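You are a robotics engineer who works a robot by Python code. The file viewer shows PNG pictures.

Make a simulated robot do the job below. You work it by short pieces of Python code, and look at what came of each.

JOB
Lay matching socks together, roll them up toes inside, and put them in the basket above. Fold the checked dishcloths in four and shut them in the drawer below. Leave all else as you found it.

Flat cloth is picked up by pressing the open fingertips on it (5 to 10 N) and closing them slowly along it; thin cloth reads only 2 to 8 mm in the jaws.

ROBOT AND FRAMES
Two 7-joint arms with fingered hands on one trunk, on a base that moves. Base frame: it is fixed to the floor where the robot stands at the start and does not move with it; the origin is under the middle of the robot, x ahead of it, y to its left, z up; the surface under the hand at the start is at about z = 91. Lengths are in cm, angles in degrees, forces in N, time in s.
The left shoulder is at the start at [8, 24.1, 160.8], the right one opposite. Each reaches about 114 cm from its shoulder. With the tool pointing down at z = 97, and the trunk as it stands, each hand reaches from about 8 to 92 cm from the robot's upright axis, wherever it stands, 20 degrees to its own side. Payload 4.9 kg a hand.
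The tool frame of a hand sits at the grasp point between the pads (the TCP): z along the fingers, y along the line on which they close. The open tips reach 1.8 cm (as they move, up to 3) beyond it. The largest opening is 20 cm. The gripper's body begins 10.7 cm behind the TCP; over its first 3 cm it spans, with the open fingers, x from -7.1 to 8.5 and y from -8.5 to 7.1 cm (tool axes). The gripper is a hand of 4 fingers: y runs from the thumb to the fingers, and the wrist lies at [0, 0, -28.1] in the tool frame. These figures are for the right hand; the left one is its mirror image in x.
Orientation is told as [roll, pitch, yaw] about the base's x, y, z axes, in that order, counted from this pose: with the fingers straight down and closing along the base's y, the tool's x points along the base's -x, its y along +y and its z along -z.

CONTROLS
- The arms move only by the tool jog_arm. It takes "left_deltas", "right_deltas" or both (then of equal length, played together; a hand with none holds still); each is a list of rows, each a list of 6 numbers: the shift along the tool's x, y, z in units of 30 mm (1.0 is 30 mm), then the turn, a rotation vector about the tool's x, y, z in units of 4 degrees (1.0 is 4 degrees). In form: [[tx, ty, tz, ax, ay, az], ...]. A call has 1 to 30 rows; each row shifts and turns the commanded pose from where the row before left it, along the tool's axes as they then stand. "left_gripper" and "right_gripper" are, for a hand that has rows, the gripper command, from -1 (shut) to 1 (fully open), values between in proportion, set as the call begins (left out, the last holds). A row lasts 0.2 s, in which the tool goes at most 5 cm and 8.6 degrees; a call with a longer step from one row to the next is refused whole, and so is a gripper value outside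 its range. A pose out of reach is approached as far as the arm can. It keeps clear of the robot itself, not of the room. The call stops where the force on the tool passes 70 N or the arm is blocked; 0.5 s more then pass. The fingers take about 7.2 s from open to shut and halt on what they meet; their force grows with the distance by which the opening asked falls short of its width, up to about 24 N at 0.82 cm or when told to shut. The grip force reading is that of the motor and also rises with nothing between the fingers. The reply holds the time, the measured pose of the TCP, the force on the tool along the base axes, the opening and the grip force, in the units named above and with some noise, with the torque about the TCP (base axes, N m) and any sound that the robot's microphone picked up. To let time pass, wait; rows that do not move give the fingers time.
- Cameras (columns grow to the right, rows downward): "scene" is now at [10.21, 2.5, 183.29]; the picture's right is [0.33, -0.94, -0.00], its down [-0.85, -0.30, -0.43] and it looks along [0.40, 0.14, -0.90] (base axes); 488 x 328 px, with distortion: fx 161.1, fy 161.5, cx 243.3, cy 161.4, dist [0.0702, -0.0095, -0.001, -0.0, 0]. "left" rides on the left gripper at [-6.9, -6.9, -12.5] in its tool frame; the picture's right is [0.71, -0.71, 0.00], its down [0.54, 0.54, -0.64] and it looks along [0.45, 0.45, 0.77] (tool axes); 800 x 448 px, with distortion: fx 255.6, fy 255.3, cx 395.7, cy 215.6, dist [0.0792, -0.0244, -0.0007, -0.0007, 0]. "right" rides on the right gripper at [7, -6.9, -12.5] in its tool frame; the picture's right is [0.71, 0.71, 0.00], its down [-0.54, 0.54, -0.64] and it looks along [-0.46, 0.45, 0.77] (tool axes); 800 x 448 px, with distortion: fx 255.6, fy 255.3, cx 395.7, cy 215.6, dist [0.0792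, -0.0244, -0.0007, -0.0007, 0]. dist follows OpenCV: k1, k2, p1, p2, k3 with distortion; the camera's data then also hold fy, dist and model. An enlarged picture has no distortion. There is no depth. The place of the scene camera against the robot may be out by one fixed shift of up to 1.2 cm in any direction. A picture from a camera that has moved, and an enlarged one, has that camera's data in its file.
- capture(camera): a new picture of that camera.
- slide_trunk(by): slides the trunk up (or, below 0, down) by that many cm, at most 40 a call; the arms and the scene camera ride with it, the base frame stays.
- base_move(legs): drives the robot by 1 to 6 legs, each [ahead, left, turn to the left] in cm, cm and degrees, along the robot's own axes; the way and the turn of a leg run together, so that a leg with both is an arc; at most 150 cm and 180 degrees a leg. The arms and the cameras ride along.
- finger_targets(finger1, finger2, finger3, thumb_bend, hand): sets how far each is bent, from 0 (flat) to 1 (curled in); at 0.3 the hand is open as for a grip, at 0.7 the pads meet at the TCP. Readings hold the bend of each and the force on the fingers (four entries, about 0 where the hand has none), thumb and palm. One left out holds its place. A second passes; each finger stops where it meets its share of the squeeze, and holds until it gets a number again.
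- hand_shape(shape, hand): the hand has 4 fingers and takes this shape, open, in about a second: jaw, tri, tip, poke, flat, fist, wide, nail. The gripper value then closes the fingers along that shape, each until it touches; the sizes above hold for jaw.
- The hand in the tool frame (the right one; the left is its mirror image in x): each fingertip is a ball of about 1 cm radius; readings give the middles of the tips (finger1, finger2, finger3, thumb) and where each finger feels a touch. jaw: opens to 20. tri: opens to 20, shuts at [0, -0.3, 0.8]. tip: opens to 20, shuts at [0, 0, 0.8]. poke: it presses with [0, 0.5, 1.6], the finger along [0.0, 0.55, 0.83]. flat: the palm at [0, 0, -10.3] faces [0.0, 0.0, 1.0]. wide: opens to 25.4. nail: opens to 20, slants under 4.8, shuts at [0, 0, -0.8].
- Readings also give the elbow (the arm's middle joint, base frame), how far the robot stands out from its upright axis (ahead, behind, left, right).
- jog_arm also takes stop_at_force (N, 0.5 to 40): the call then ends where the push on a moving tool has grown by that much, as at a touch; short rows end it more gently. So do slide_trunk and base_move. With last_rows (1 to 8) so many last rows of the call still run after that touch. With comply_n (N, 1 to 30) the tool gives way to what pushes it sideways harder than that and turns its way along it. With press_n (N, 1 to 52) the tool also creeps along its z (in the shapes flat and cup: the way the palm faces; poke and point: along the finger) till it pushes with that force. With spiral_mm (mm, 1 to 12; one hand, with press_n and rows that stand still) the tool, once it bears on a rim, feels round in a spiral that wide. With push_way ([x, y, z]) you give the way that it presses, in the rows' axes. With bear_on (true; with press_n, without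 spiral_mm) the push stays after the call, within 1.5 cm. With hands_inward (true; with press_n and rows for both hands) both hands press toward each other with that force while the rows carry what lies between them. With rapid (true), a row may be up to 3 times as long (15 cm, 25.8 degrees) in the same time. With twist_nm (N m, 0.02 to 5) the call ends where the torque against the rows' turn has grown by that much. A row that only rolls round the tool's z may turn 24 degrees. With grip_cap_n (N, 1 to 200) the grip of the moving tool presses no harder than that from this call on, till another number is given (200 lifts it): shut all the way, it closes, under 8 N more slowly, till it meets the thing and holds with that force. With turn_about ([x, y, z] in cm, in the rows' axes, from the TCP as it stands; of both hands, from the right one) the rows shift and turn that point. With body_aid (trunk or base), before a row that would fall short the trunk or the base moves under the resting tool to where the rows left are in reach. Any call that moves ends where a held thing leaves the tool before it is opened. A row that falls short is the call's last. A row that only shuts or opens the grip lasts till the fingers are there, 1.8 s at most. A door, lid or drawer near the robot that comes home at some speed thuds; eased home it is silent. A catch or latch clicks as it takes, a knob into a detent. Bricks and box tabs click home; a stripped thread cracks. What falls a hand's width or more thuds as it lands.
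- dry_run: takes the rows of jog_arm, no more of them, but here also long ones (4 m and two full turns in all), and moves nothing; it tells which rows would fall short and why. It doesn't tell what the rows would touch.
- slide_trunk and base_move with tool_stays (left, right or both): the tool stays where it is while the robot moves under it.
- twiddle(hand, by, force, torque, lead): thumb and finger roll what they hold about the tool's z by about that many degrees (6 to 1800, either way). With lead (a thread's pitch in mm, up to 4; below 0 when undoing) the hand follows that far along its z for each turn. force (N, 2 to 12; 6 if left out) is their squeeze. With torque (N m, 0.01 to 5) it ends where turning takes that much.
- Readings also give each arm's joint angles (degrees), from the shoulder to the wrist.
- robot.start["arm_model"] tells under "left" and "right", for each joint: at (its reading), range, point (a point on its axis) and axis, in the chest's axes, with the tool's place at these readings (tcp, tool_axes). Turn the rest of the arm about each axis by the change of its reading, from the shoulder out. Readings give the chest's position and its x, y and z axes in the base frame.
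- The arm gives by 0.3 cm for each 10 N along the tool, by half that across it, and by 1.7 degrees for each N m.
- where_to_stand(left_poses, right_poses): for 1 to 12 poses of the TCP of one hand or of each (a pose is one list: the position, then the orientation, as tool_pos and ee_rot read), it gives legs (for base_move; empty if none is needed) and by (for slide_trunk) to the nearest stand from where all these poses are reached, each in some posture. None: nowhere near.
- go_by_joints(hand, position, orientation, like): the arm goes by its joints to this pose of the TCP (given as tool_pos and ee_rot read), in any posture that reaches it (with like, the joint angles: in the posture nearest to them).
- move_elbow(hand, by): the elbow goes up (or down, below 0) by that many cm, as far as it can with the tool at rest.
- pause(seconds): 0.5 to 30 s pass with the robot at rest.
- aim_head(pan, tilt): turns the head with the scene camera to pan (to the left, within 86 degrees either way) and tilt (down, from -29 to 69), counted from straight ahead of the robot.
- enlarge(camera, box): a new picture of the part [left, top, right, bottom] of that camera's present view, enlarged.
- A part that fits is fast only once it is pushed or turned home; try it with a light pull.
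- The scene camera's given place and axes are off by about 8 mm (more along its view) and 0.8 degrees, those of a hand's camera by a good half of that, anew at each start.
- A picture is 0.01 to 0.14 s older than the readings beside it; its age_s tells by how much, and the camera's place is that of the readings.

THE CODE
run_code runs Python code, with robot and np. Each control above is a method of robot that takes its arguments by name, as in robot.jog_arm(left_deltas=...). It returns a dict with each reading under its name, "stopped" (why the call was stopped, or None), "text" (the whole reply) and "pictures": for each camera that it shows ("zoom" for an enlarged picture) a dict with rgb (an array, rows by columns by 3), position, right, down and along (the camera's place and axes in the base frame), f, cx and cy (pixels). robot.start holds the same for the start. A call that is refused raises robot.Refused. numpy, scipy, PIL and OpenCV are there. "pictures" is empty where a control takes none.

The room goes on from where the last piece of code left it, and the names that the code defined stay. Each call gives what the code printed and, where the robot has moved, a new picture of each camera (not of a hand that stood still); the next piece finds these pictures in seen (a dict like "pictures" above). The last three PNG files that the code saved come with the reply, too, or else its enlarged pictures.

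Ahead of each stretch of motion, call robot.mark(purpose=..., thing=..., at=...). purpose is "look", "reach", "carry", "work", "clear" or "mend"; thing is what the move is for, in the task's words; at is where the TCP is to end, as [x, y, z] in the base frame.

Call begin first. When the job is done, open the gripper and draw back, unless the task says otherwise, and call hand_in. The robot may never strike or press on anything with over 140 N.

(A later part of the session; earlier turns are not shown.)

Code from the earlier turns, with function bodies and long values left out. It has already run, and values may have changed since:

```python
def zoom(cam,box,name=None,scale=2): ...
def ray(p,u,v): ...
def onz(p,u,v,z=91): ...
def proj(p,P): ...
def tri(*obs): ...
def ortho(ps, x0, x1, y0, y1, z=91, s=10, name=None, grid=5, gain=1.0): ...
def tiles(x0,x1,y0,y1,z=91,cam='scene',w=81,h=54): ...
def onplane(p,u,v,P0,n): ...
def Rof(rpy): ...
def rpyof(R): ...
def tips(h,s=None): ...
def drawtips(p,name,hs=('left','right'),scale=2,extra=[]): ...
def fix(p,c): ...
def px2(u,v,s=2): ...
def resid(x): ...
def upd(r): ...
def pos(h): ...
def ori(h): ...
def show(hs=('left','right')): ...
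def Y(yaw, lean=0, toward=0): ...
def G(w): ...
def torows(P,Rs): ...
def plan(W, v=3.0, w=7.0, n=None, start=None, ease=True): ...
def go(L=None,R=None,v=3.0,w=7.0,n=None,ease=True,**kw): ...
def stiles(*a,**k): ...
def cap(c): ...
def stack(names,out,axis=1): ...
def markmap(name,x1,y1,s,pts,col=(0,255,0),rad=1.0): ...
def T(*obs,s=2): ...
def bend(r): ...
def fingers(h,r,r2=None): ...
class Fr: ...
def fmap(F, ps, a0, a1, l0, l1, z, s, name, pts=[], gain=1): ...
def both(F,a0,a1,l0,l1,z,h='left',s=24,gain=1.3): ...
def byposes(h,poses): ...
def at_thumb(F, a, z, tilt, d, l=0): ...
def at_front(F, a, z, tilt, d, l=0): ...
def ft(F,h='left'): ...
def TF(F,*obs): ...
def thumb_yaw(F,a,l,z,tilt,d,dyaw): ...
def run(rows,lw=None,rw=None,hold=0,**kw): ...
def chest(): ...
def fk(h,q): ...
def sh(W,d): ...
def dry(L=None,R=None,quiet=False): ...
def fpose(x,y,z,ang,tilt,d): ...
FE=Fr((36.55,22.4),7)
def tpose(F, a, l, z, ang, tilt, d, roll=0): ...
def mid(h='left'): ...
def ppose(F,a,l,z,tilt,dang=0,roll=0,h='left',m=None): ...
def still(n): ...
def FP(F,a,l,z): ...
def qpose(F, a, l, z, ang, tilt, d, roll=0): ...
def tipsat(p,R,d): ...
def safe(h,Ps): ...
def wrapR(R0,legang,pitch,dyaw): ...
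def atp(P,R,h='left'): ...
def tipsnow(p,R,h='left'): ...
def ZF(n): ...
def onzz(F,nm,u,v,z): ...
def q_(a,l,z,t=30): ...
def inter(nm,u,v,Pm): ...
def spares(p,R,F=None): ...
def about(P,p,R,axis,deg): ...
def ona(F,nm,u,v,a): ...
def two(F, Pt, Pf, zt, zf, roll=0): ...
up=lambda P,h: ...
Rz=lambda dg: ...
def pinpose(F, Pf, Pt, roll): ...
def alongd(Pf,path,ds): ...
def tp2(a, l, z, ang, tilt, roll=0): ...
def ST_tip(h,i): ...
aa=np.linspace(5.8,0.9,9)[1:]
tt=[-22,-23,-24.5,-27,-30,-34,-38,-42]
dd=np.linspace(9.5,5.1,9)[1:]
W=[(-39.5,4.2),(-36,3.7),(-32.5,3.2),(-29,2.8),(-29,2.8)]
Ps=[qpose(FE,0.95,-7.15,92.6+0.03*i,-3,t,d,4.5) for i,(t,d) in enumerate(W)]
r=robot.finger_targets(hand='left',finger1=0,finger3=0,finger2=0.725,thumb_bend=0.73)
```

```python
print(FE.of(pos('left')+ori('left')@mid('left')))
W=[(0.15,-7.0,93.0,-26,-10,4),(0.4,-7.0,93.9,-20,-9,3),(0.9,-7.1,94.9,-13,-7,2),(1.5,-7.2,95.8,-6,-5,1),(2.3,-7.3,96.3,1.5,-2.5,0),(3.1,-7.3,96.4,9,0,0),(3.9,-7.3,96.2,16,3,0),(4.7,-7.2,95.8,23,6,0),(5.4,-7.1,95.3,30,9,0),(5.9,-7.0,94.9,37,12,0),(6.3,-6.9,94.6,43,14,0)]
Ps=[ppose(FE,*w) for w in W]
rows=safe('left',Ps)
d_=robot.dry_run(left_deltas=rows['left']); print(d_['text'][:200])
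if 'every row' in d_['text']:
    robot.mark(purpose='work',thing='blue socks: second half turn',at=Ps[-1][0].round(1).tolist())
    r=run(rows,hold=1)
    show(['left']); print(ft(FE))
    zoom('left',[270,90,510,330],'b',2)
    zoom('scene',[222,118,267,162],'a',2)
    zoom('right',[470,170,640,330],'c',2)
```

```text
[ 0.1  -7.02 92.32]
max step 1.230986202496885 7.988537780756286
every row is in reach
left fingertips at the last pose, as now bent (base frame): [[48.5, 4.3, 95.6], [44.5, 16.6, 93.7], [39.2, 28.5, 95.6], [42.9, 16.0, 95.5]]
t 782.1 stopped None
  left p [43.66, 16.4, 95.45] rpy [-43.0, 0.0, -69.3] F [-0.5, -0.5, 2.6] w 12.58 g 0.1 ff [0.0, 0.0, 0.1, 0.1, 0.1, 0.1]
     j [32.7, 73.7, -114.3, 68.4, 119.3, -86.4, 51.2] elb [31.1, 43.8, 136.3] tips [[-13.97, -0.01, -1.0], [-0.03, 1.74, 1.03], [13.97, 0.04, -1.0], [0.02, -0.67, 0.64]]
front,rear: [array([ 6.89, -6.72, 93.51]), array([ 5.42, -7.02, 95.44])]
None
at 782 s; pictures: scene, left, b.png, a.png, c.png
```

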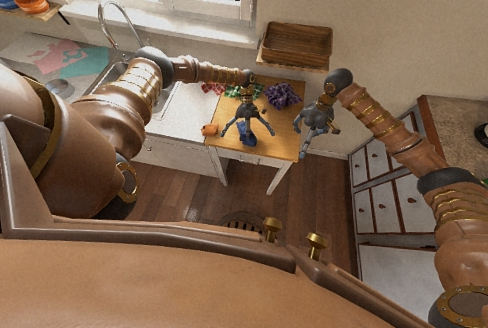

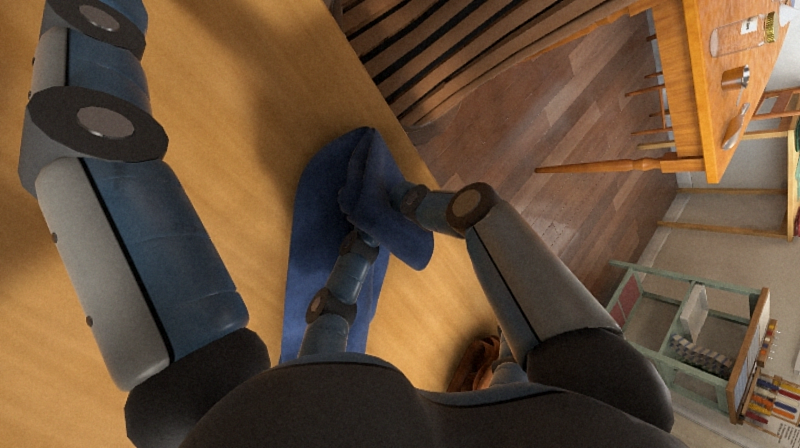

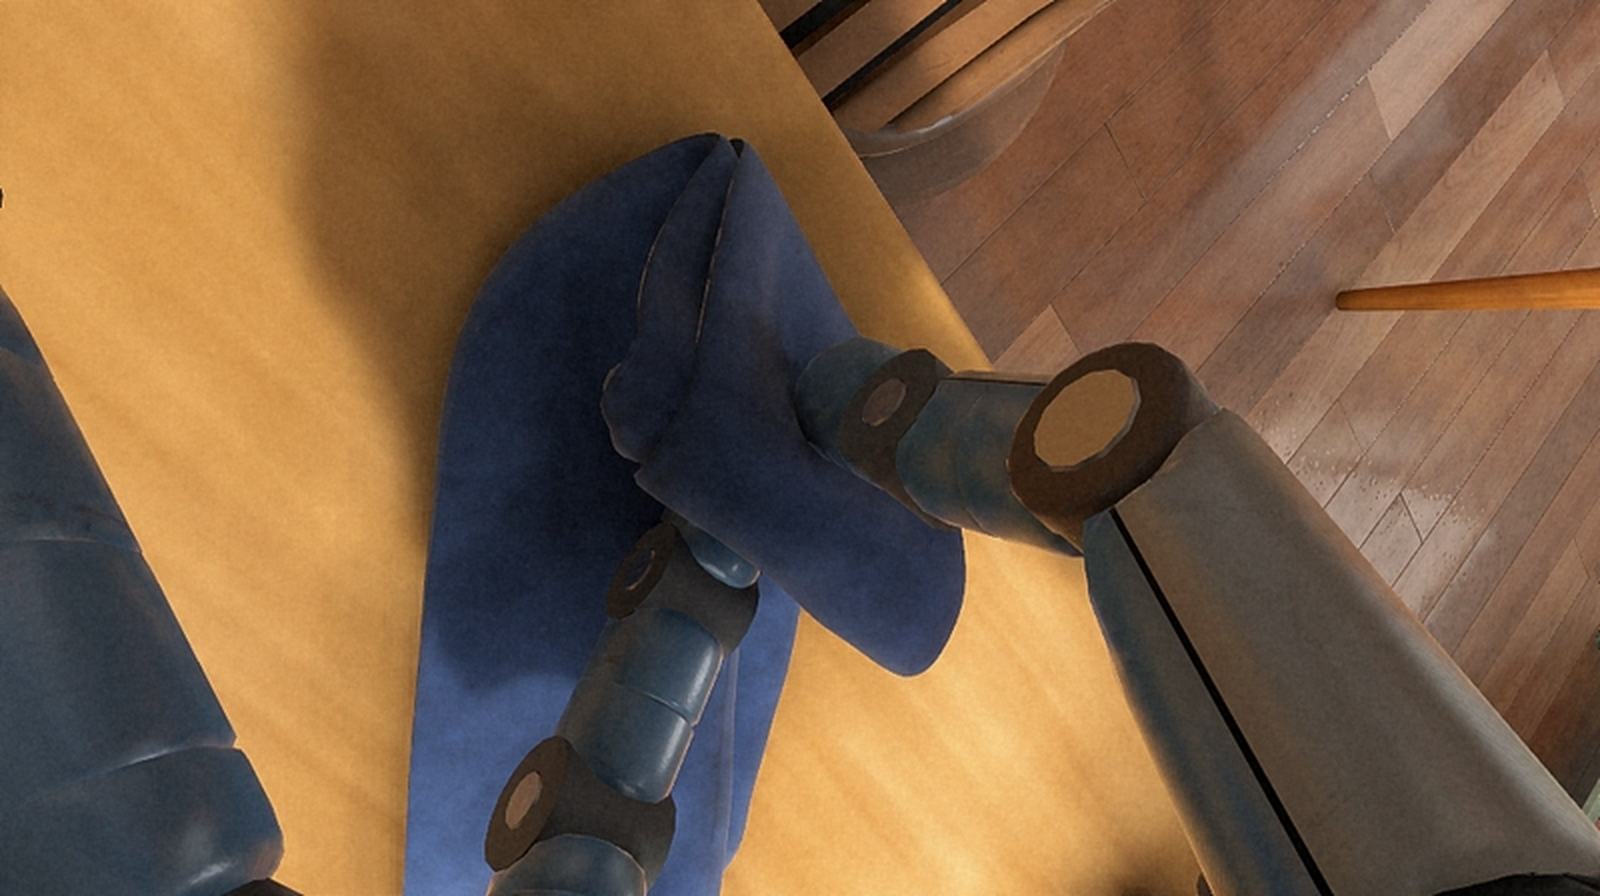

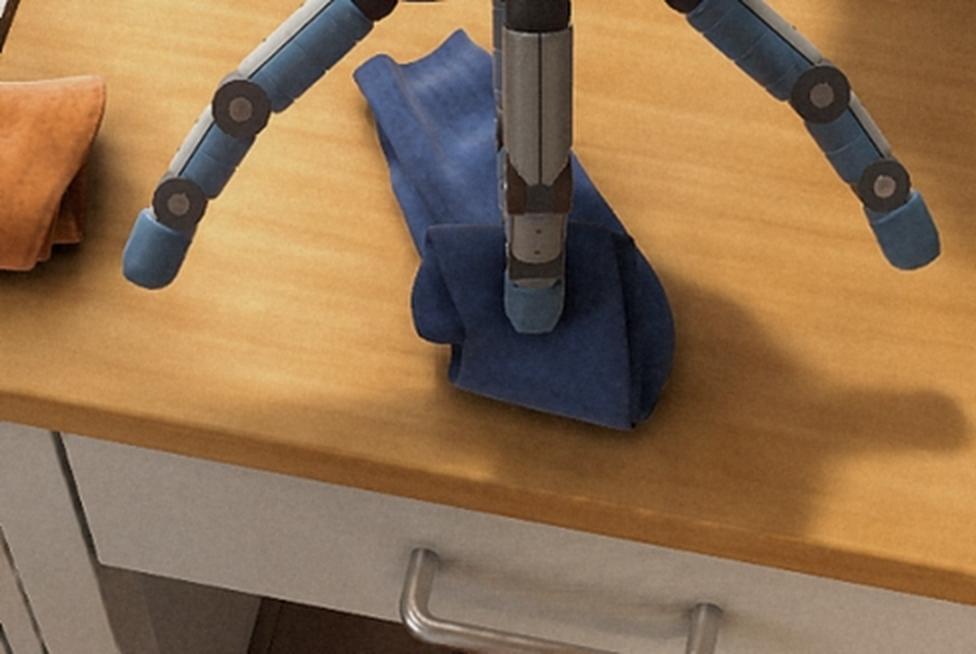

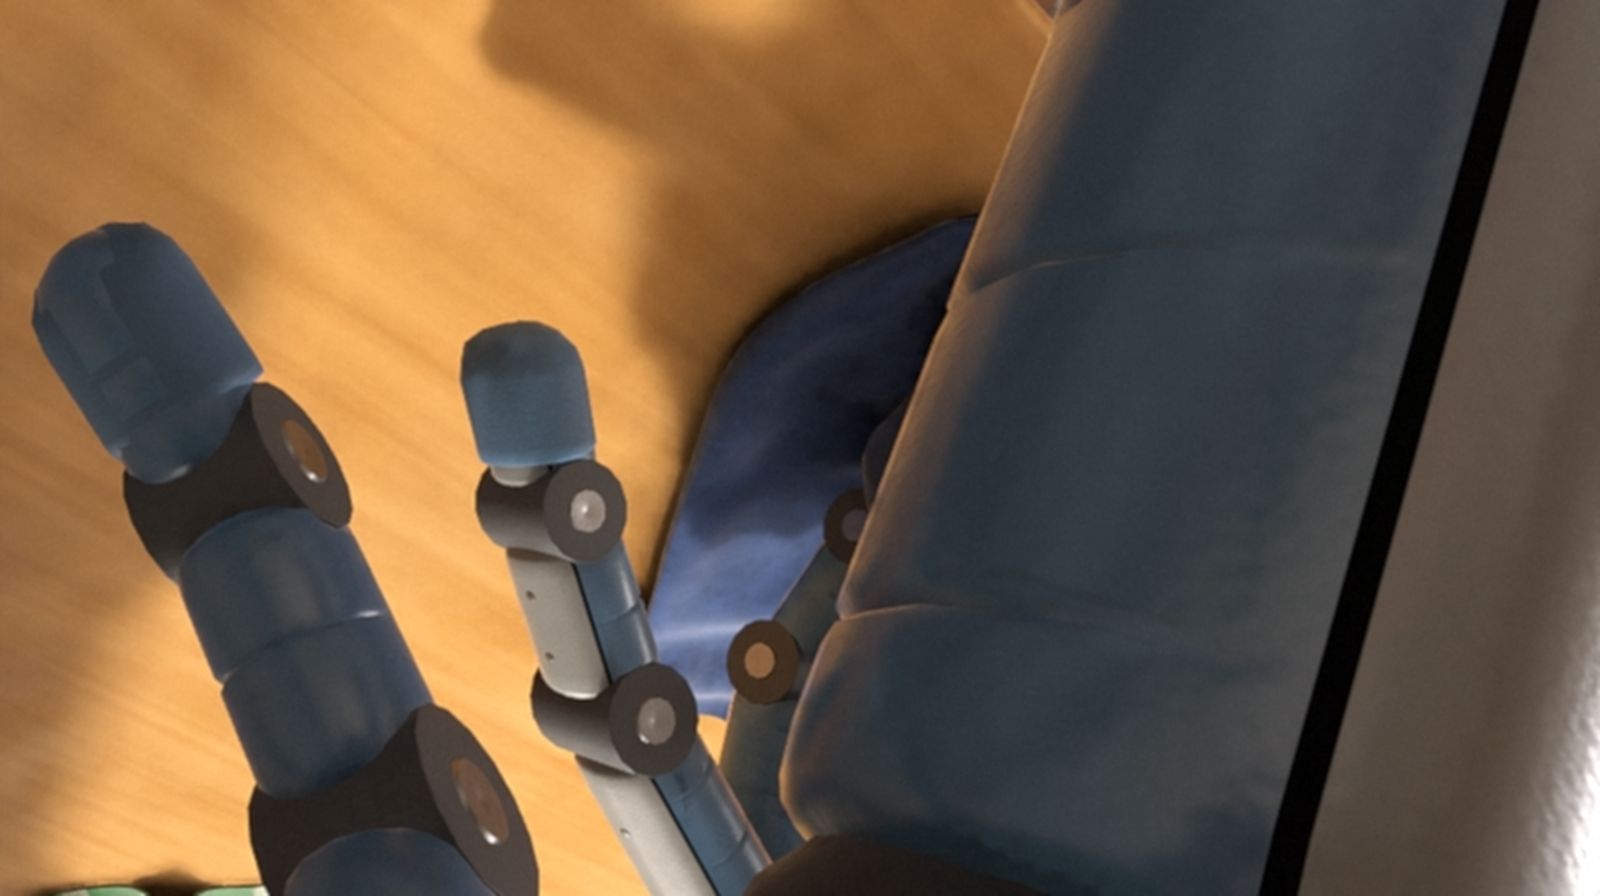

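```python
W=[(5.35,95.2,35.5,2.7),(5.25,94.85,27.5,3.1),(5.15,94.45,19.5,3.2),(5.05,94.05,11.5,3.2),(5.0,93.65,3.5,3.2),(5.0,93.3,-4,3.2),(5.0,93.05,-9,3.2)]
Ps=[tpose(FE,a,-7.1,z,21,t,d,0) for a,z,t,d in W]
robot.mark(purpose='work',thing='blue socks: lay the packet down',at=Ps[-1][0].round(1).tolist())
r=run(safe('left',Ps),lw=1.3)
show(['left']); print(ft(FE))
zoom('left',[270,90,510,330],'c',2)
if not r['bad']:
    W=[(-11,3.75),(-12,4.3),(-12,4.85),(-12,5.4),(-12,5.95),(-12,6.5),(-12,7.0)]
    Ps=[tpose(FE,5.0,-7.1,93.0,21,t,d,0) for t,d in W]
    r=run(safe('left',Ps),lw=5.1,hold=1)
    show(['left']); print(ft(FE))
zoom('left',[270,90,510,330],'b',2)
zoom('scene',[222,118,267,162],'a',2)
```

```text
max step 0.6704715967249291 8.000000000000009
t 784.0 stopped None
  left p [43.83, 16.43, 94.14] rpy [8.8, 0.0, -68.8] F [-1.3, 0.0, 1.1] w 1.23 g 1.0 ff [0.0, 0.1, 0.0, 0.0, 0.1, 0.0]
     j [34.8, 89.2, -129.6, 112.4, 61.1, -57.0, 111.0] elb [31.8, 47.0, 147.3] tips [[-12.67, 0.01, 0.1], [0.06, 1.31, 0.59], [12.7, -0.01, 0.1], [0.04, -1.37, 0.69]]
front,rear: [array([ 7.83, -6.41, 93.76]), array([ 5.28, -7.08, 93.25])]
None
max step 0.2750000000000063 2.2090710910660722
t 786.4 stopped None
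  left p [45.36, 17.08, 94.54] rpy [12.0, 0.0, -68.9] F [-2.6, -1.3, 3.0] w 5.0 g 0.1 ff [0.1, 0.0, 0.0, 0.0, 0.0, 0.1]
     j [34.9, 89.3, -129.5, 112.3, 57.9, -58.1, 112.5] elb [31.8, 47.1, 147.4] tips [[-14.62, 0.02, -1.32], [-0.06, 3.53, 0.72], [14.43, 0.0, -1.07], [-0.01, -3.57, 0.89]]
front,rear: [array([11.6 , -5.53, 94.57]), array([ 4.89, -7.17, 92.93])]
None
at 786 s; pictures: scene, left, c.png, b.png, a.png
```

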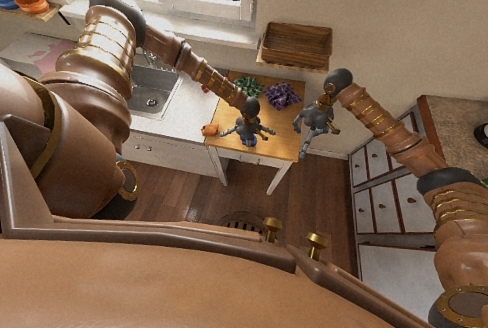

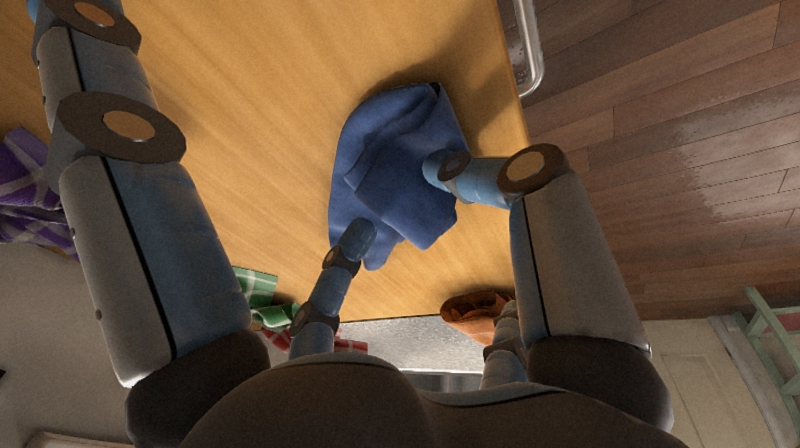

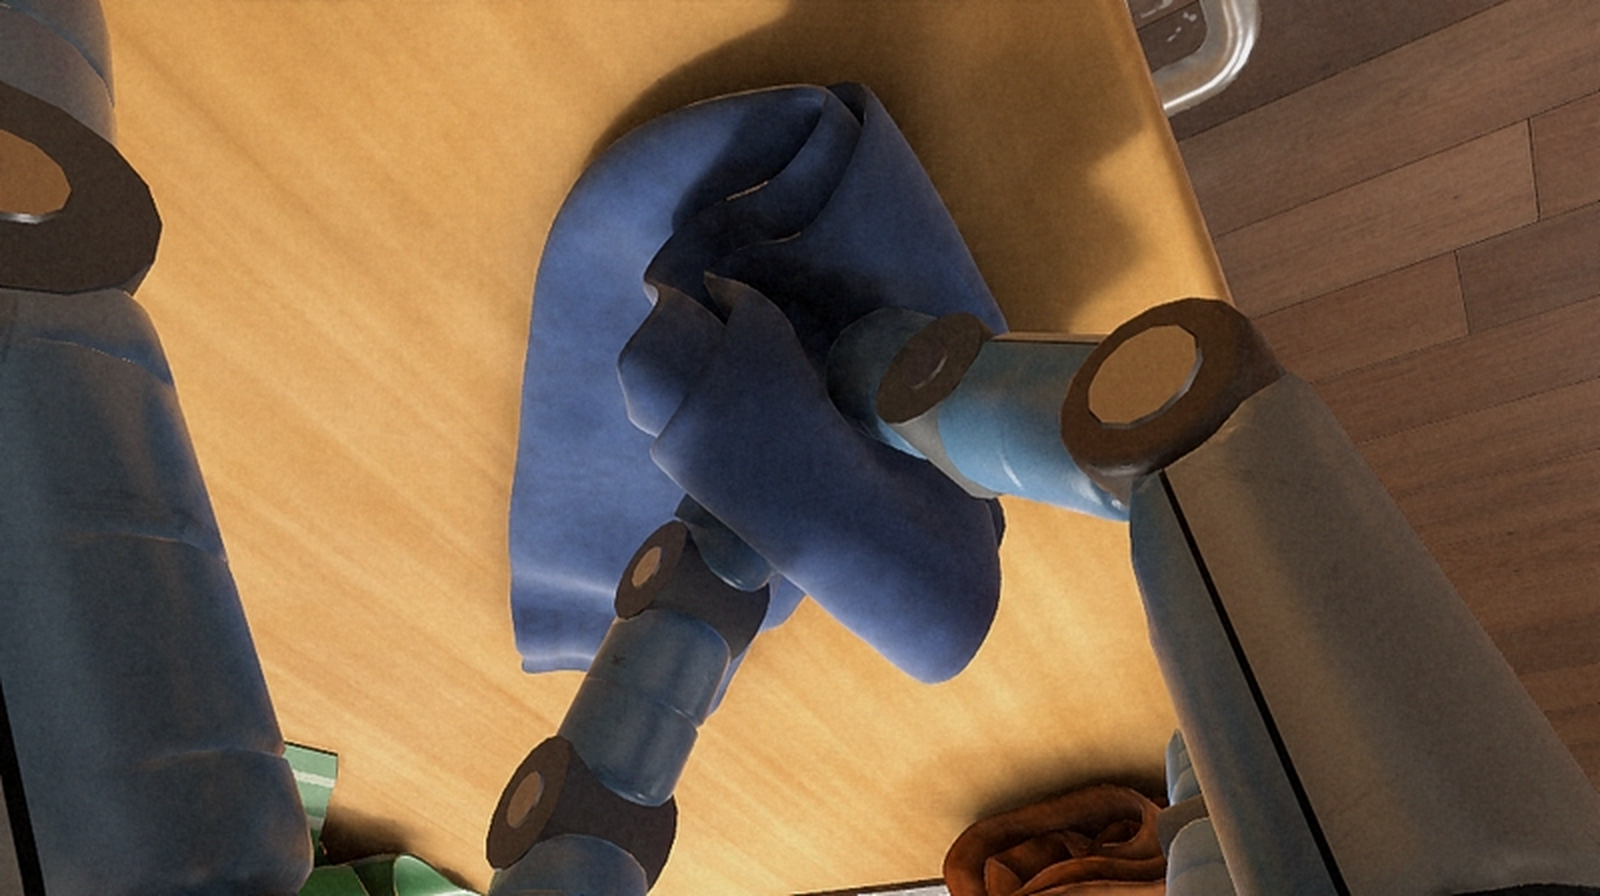

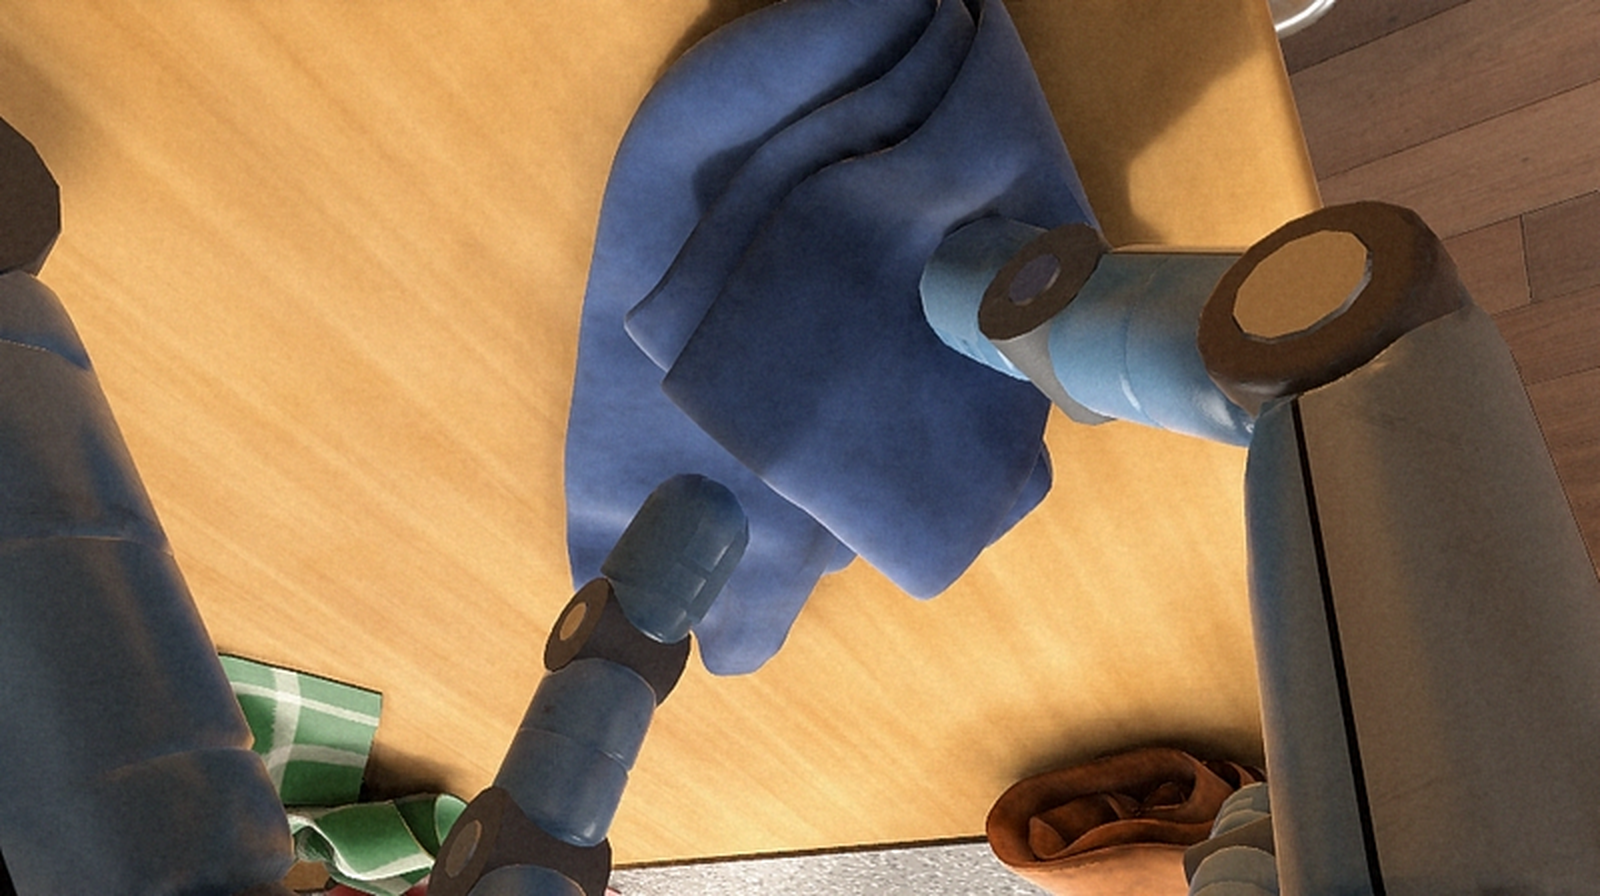

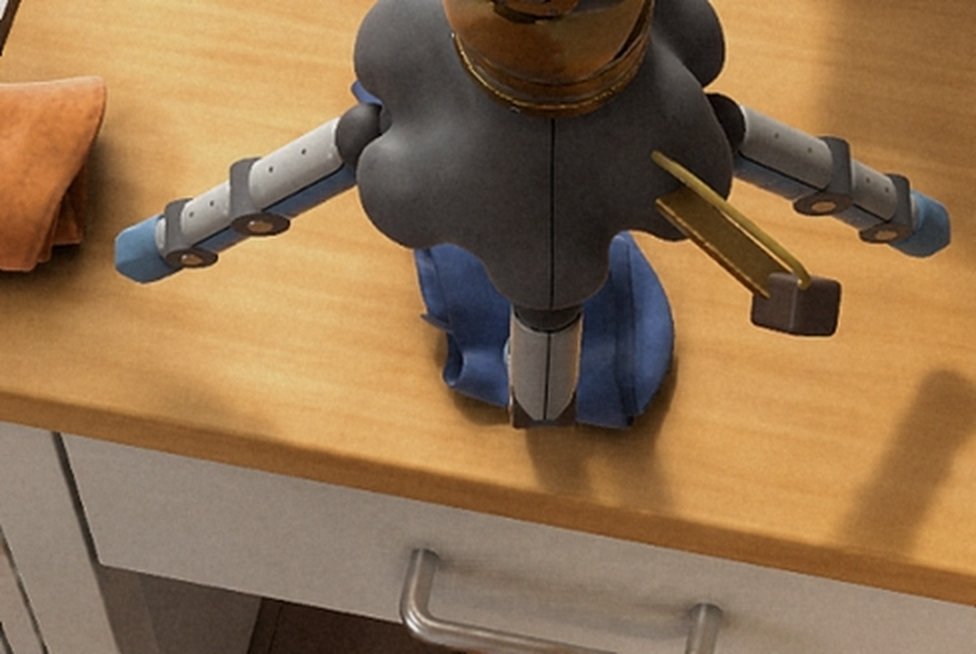

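```python
for nm,(u,v,z) in dict(nearL=(445,382,92.3),nearR=(630,428,92.2),heel=(675,330,91.7),tipL2=(422,317,92.5)).items():
    print(nm,np.round(onzz(FE,'a',u,v,z),1))
for nm,(u,v,z) in dict(farR=(665,385,93.2),farU=(627,320,93),farL=(925,598,93.2),cuffL=(750,673,92),legR=(567,470,91.6),legR2=(610,170,91.6)).items():
    print('b',nm,np.round(onzz(FE,'b',u,v,z),1))
zoom('right',[470,170,640,330],'c',2)
```

```text
nearL [ 3.1 -4.4 92.3]
nearR [  2.6 -11.6  92.2]
heel [  7.5 -12.5  91.7]
tipL2 [ 5.6 -3.  92.5]
b farR [10.9 -7.5 93.2]
b farU [10.7 -8.8 93. ]
b farL [ 9.5  0.  93.2]
b cuffL [16.7  3.3 92. ]
b legR [16.1 -5.2 91.6]
b legR2 [ 10.  -10.8  91.6]
at 786 s; pictures: c.png
```

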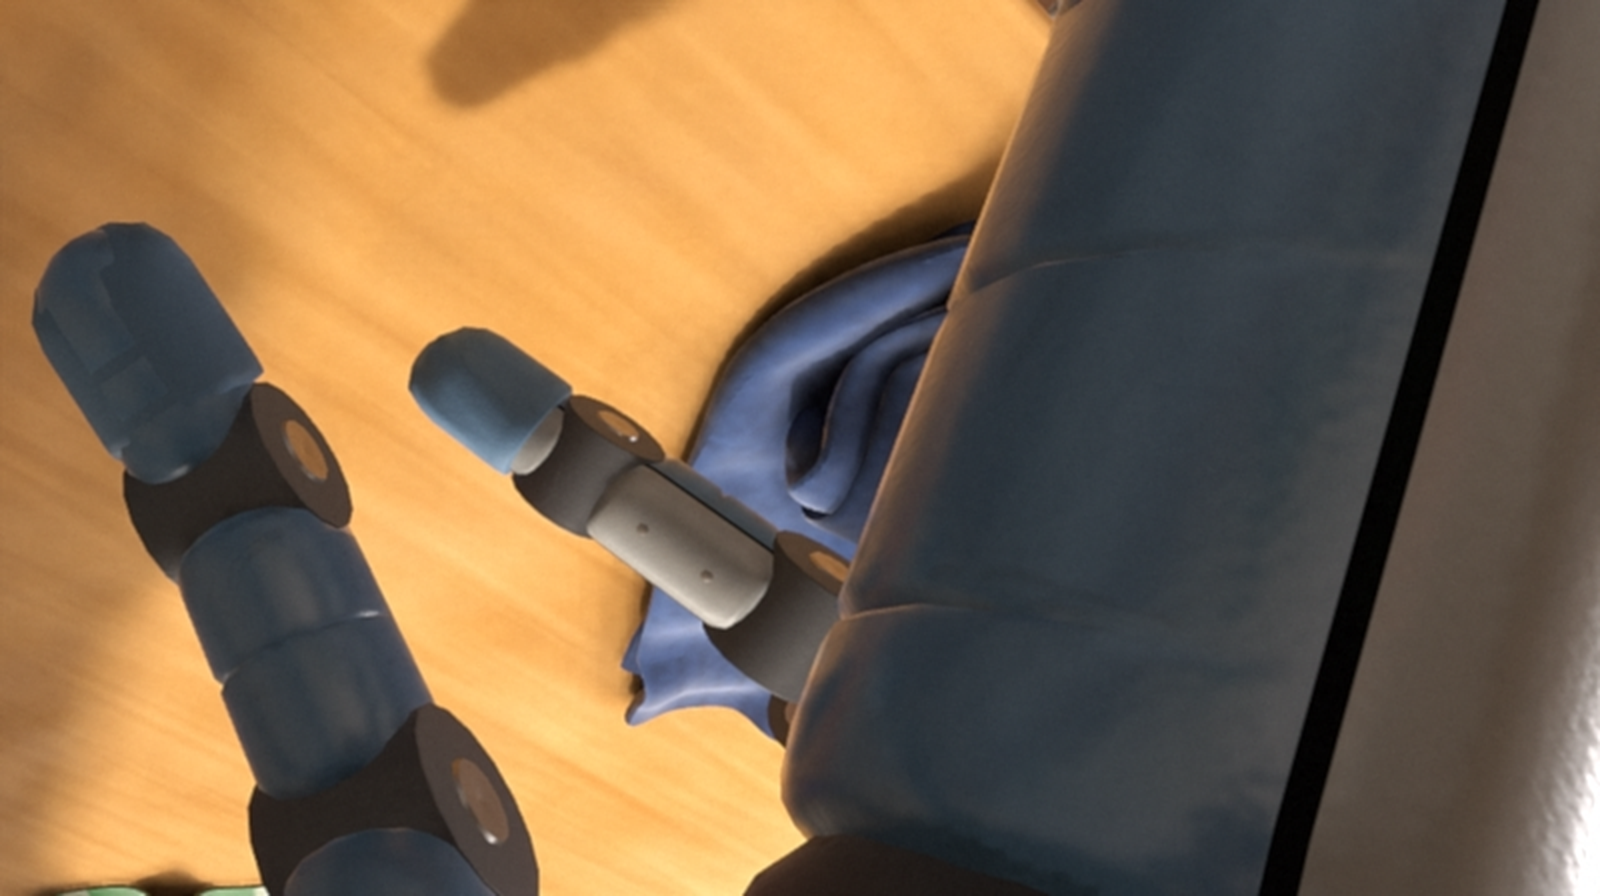

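```python
W=[(-6,7.4,93.05),(0,7.75,93.1),(4,7.8,93.15),(6.2,7.8,93.15)]
Ps=[tpose(FE,4.9,-7.15,z,21,t,d,0) for t,d,z in W]
robot.mark(purpose='work',thing='blue socks: tighten the packet',at=Ps[-1][0].round(1).tolist())
r=run(safe('left',Ps),lw=5.85,hold=1)
show(['left']); f_,t_=ft(FE) or (None,None)
```

```text
max step 0.4338805260896412 6.000832513893905
t 787.9 stopped None
  left p [46.04, 17.32, 93.57] rpy [-6.0, -0.3, -69.0] F [-0.6, 0.3, 5.7] w 6.02 g 0.1 ff [0.1, 0.1, 0.0, 0.0, 0.0, 0.1]
     j [35.6, 88.1, -126.8, 99.1, 88.0, -54.1, 83.9] elb [31.5, 47.4, 146.5] tips [[-14.62, 0.02, -1.32], [-0.01, 3.87, 0.69], [14.43, 0.0, -1.07], [-0.1, -3.93, 0.81]]
front,rear: [array([12.47, -5.3 , 92.48]), array([ 4.95, -7.26, 93.18])]
at 788 s; pictures: scene, left
```

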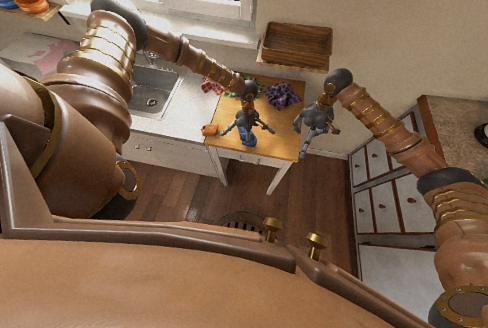

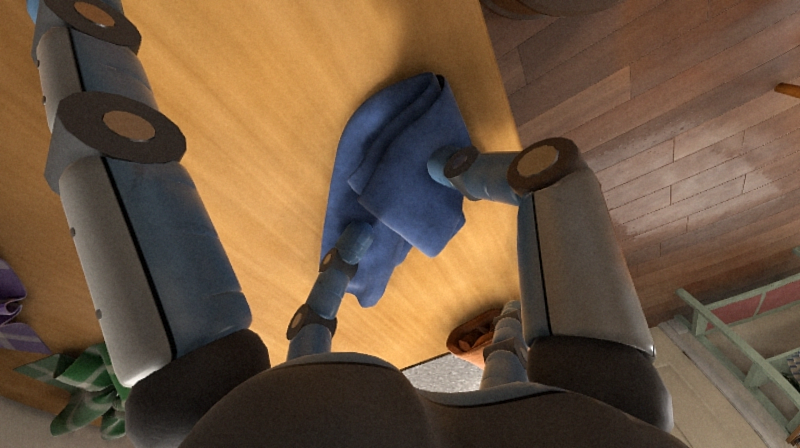

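```python
zoom('left',[270,50,510,290],'c',2)
W=[(5.8,8.3),(5.5,8.85),(5.2,9.4),(5.2,9.5)]
Ps=[qpose(FE,12.45,-5.3,92.33,21,t,d,0) for t,d in W]
r=run(safe('left',Ps),lw=7.6,hold=1)
show(['left']); ft(FE)
zoom('left',[270,50,510,290],'b',2)
zoom('scene',[222,118,267,162],'a',2)
```

```text
max step 0.29034576343962626 0.36055500081778735
t 789.4 stopped None
  left p [45.29, 17.01, 93.74] rpy [-5.0, 0.1, -69.0] F [-0.4, -0.5, 8.5] w 7.7 g 0.1 ff [0.0, 0.0, 0.0, 0.0, 0.0, 0.0]
     j [35.3, 88.5, -127.3, 100.9, 86.0, -54.0, 86.9] elb [31.6, 47.2, 146.9] tips [[-14.62, 0.02, -1.32], [0.08, 4.94, 0.85], [14.43, 0.0, -1.07], [0.01, -4.78, 0.84]]
front,rear: [array([12.7 , -5.16, 92.46]), array([ 3.32, -7.57, 93.32])]
at 789 s; pictures: scene, left, c.png, b.png, a.png
```

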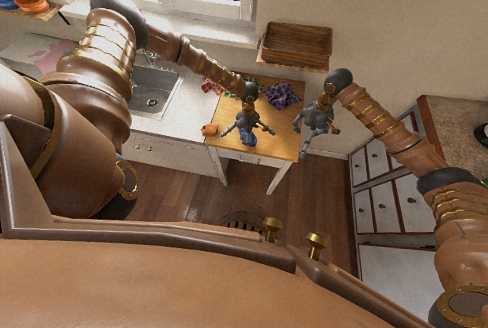

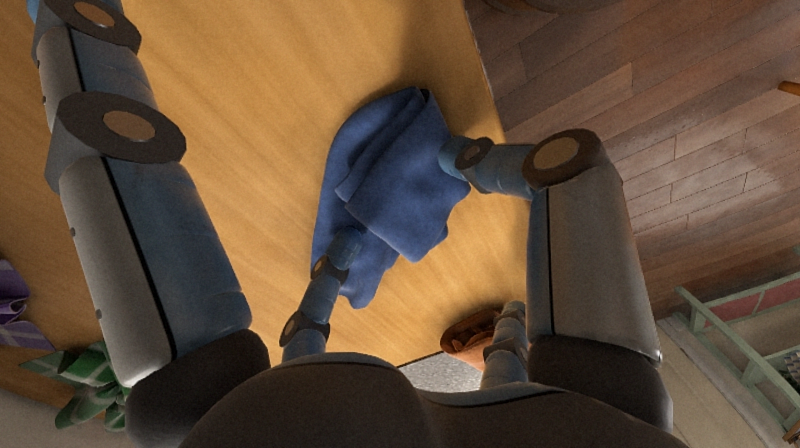

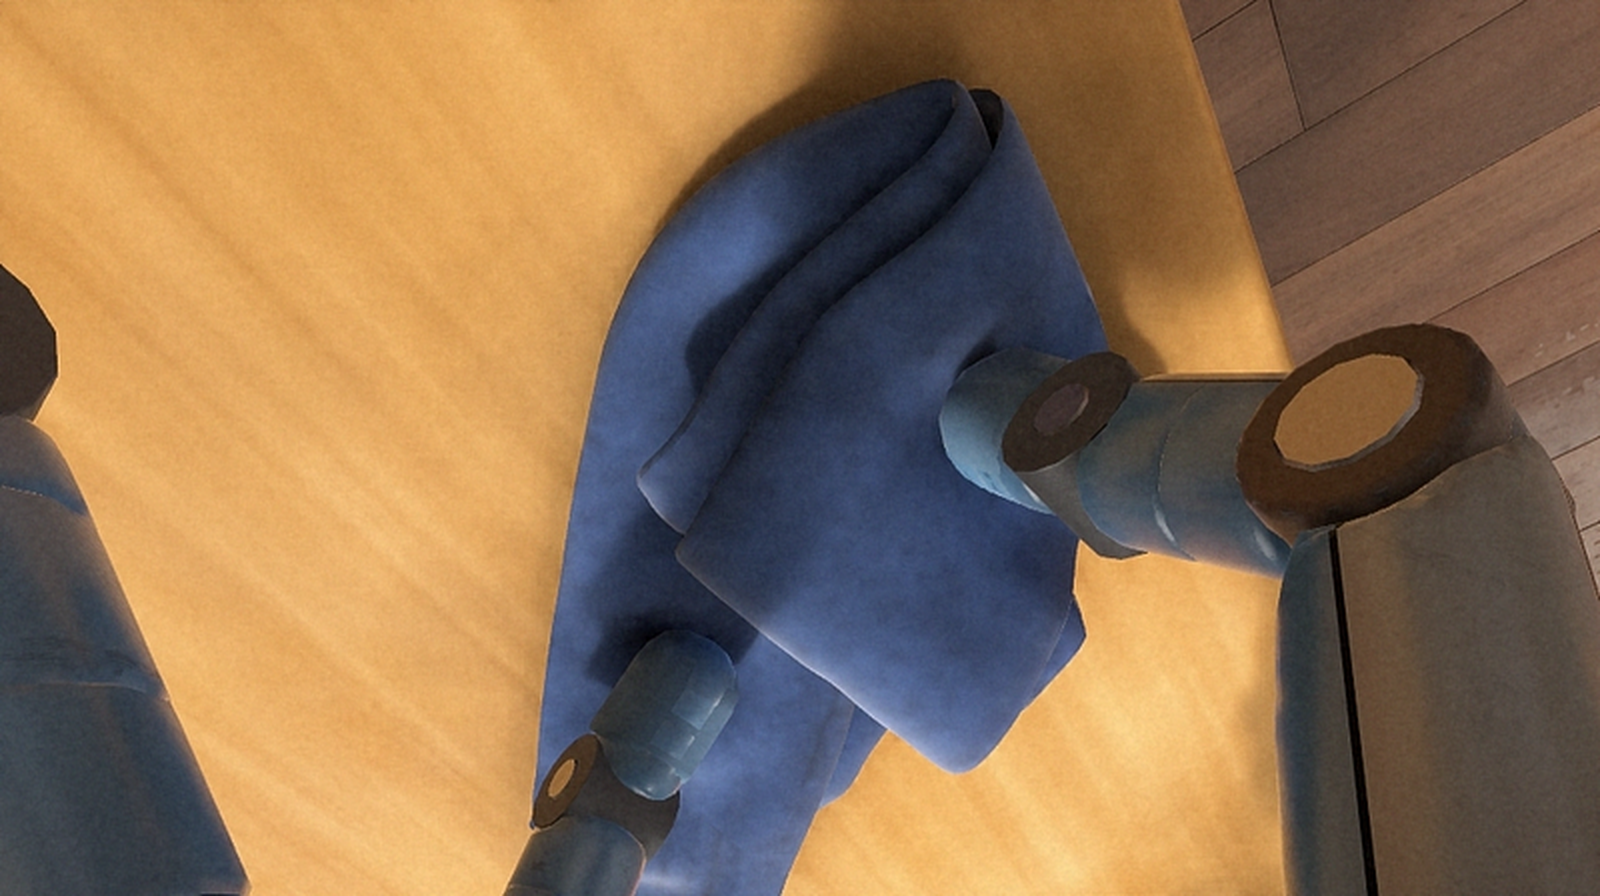

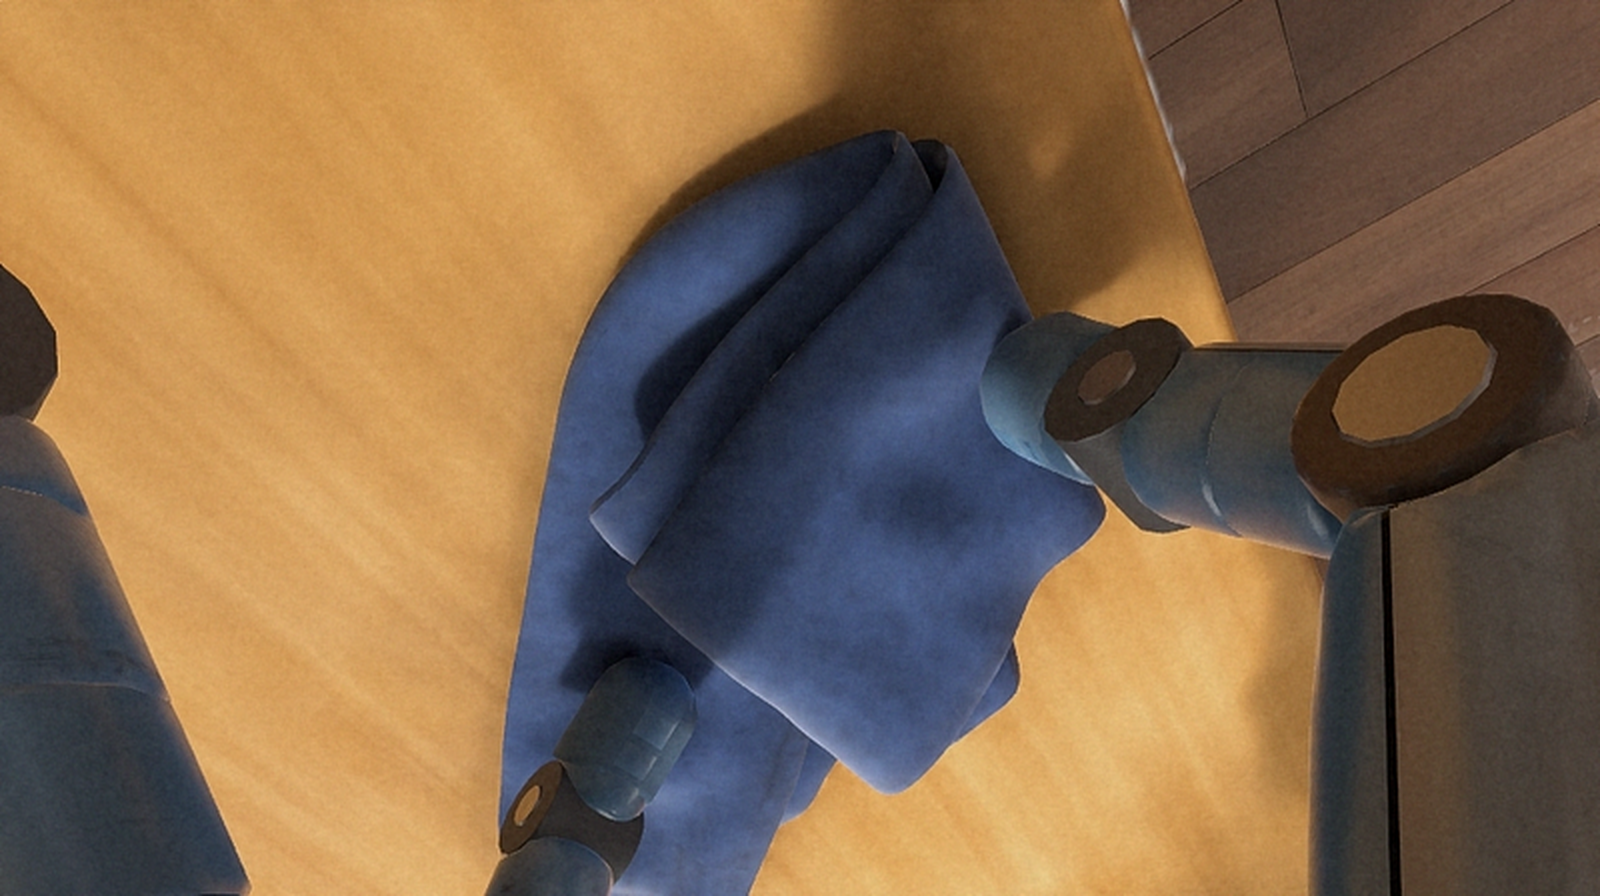

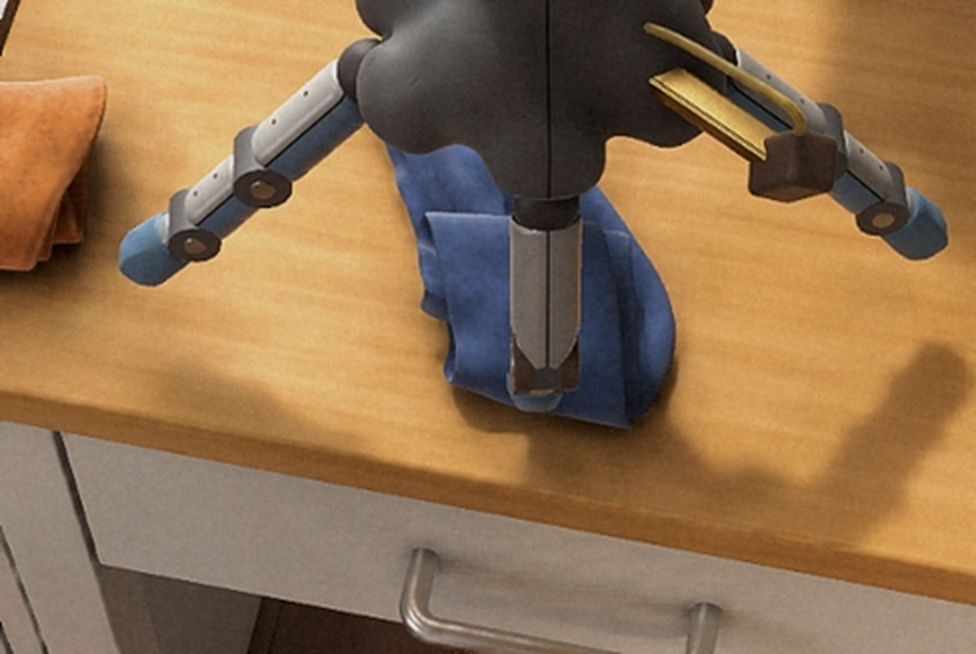

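```python
print('farL',TF(FE,('b',890,793),('a',428,213)))
print('farU',TF(FE,('b',590,518),('a',628,233)))
print('nearL',TF(FE,('b',1105,515),('a',444,378)))
print('nearR',TF(FE,('b',935,140),('a',630,427)))
zoom('right',[470,170,640,330],'c',2)
zoom('left',[290,250,400,360],'d',2)
```

```text
farL (array([ 8.92, -2.5 , 94.74]), [0.11, 0.11])
farU (array([  9.46, -10.05,  95.11]), [0.21, 0.21])
nearL (array([ 3.4 , -4.2 , 92.35]), [0.21, 0.21])
nearR (array([  3.18, -11.19,  91.64]), [0.43, 0.43])
at 789 s; pictures: c.png, d.png
```

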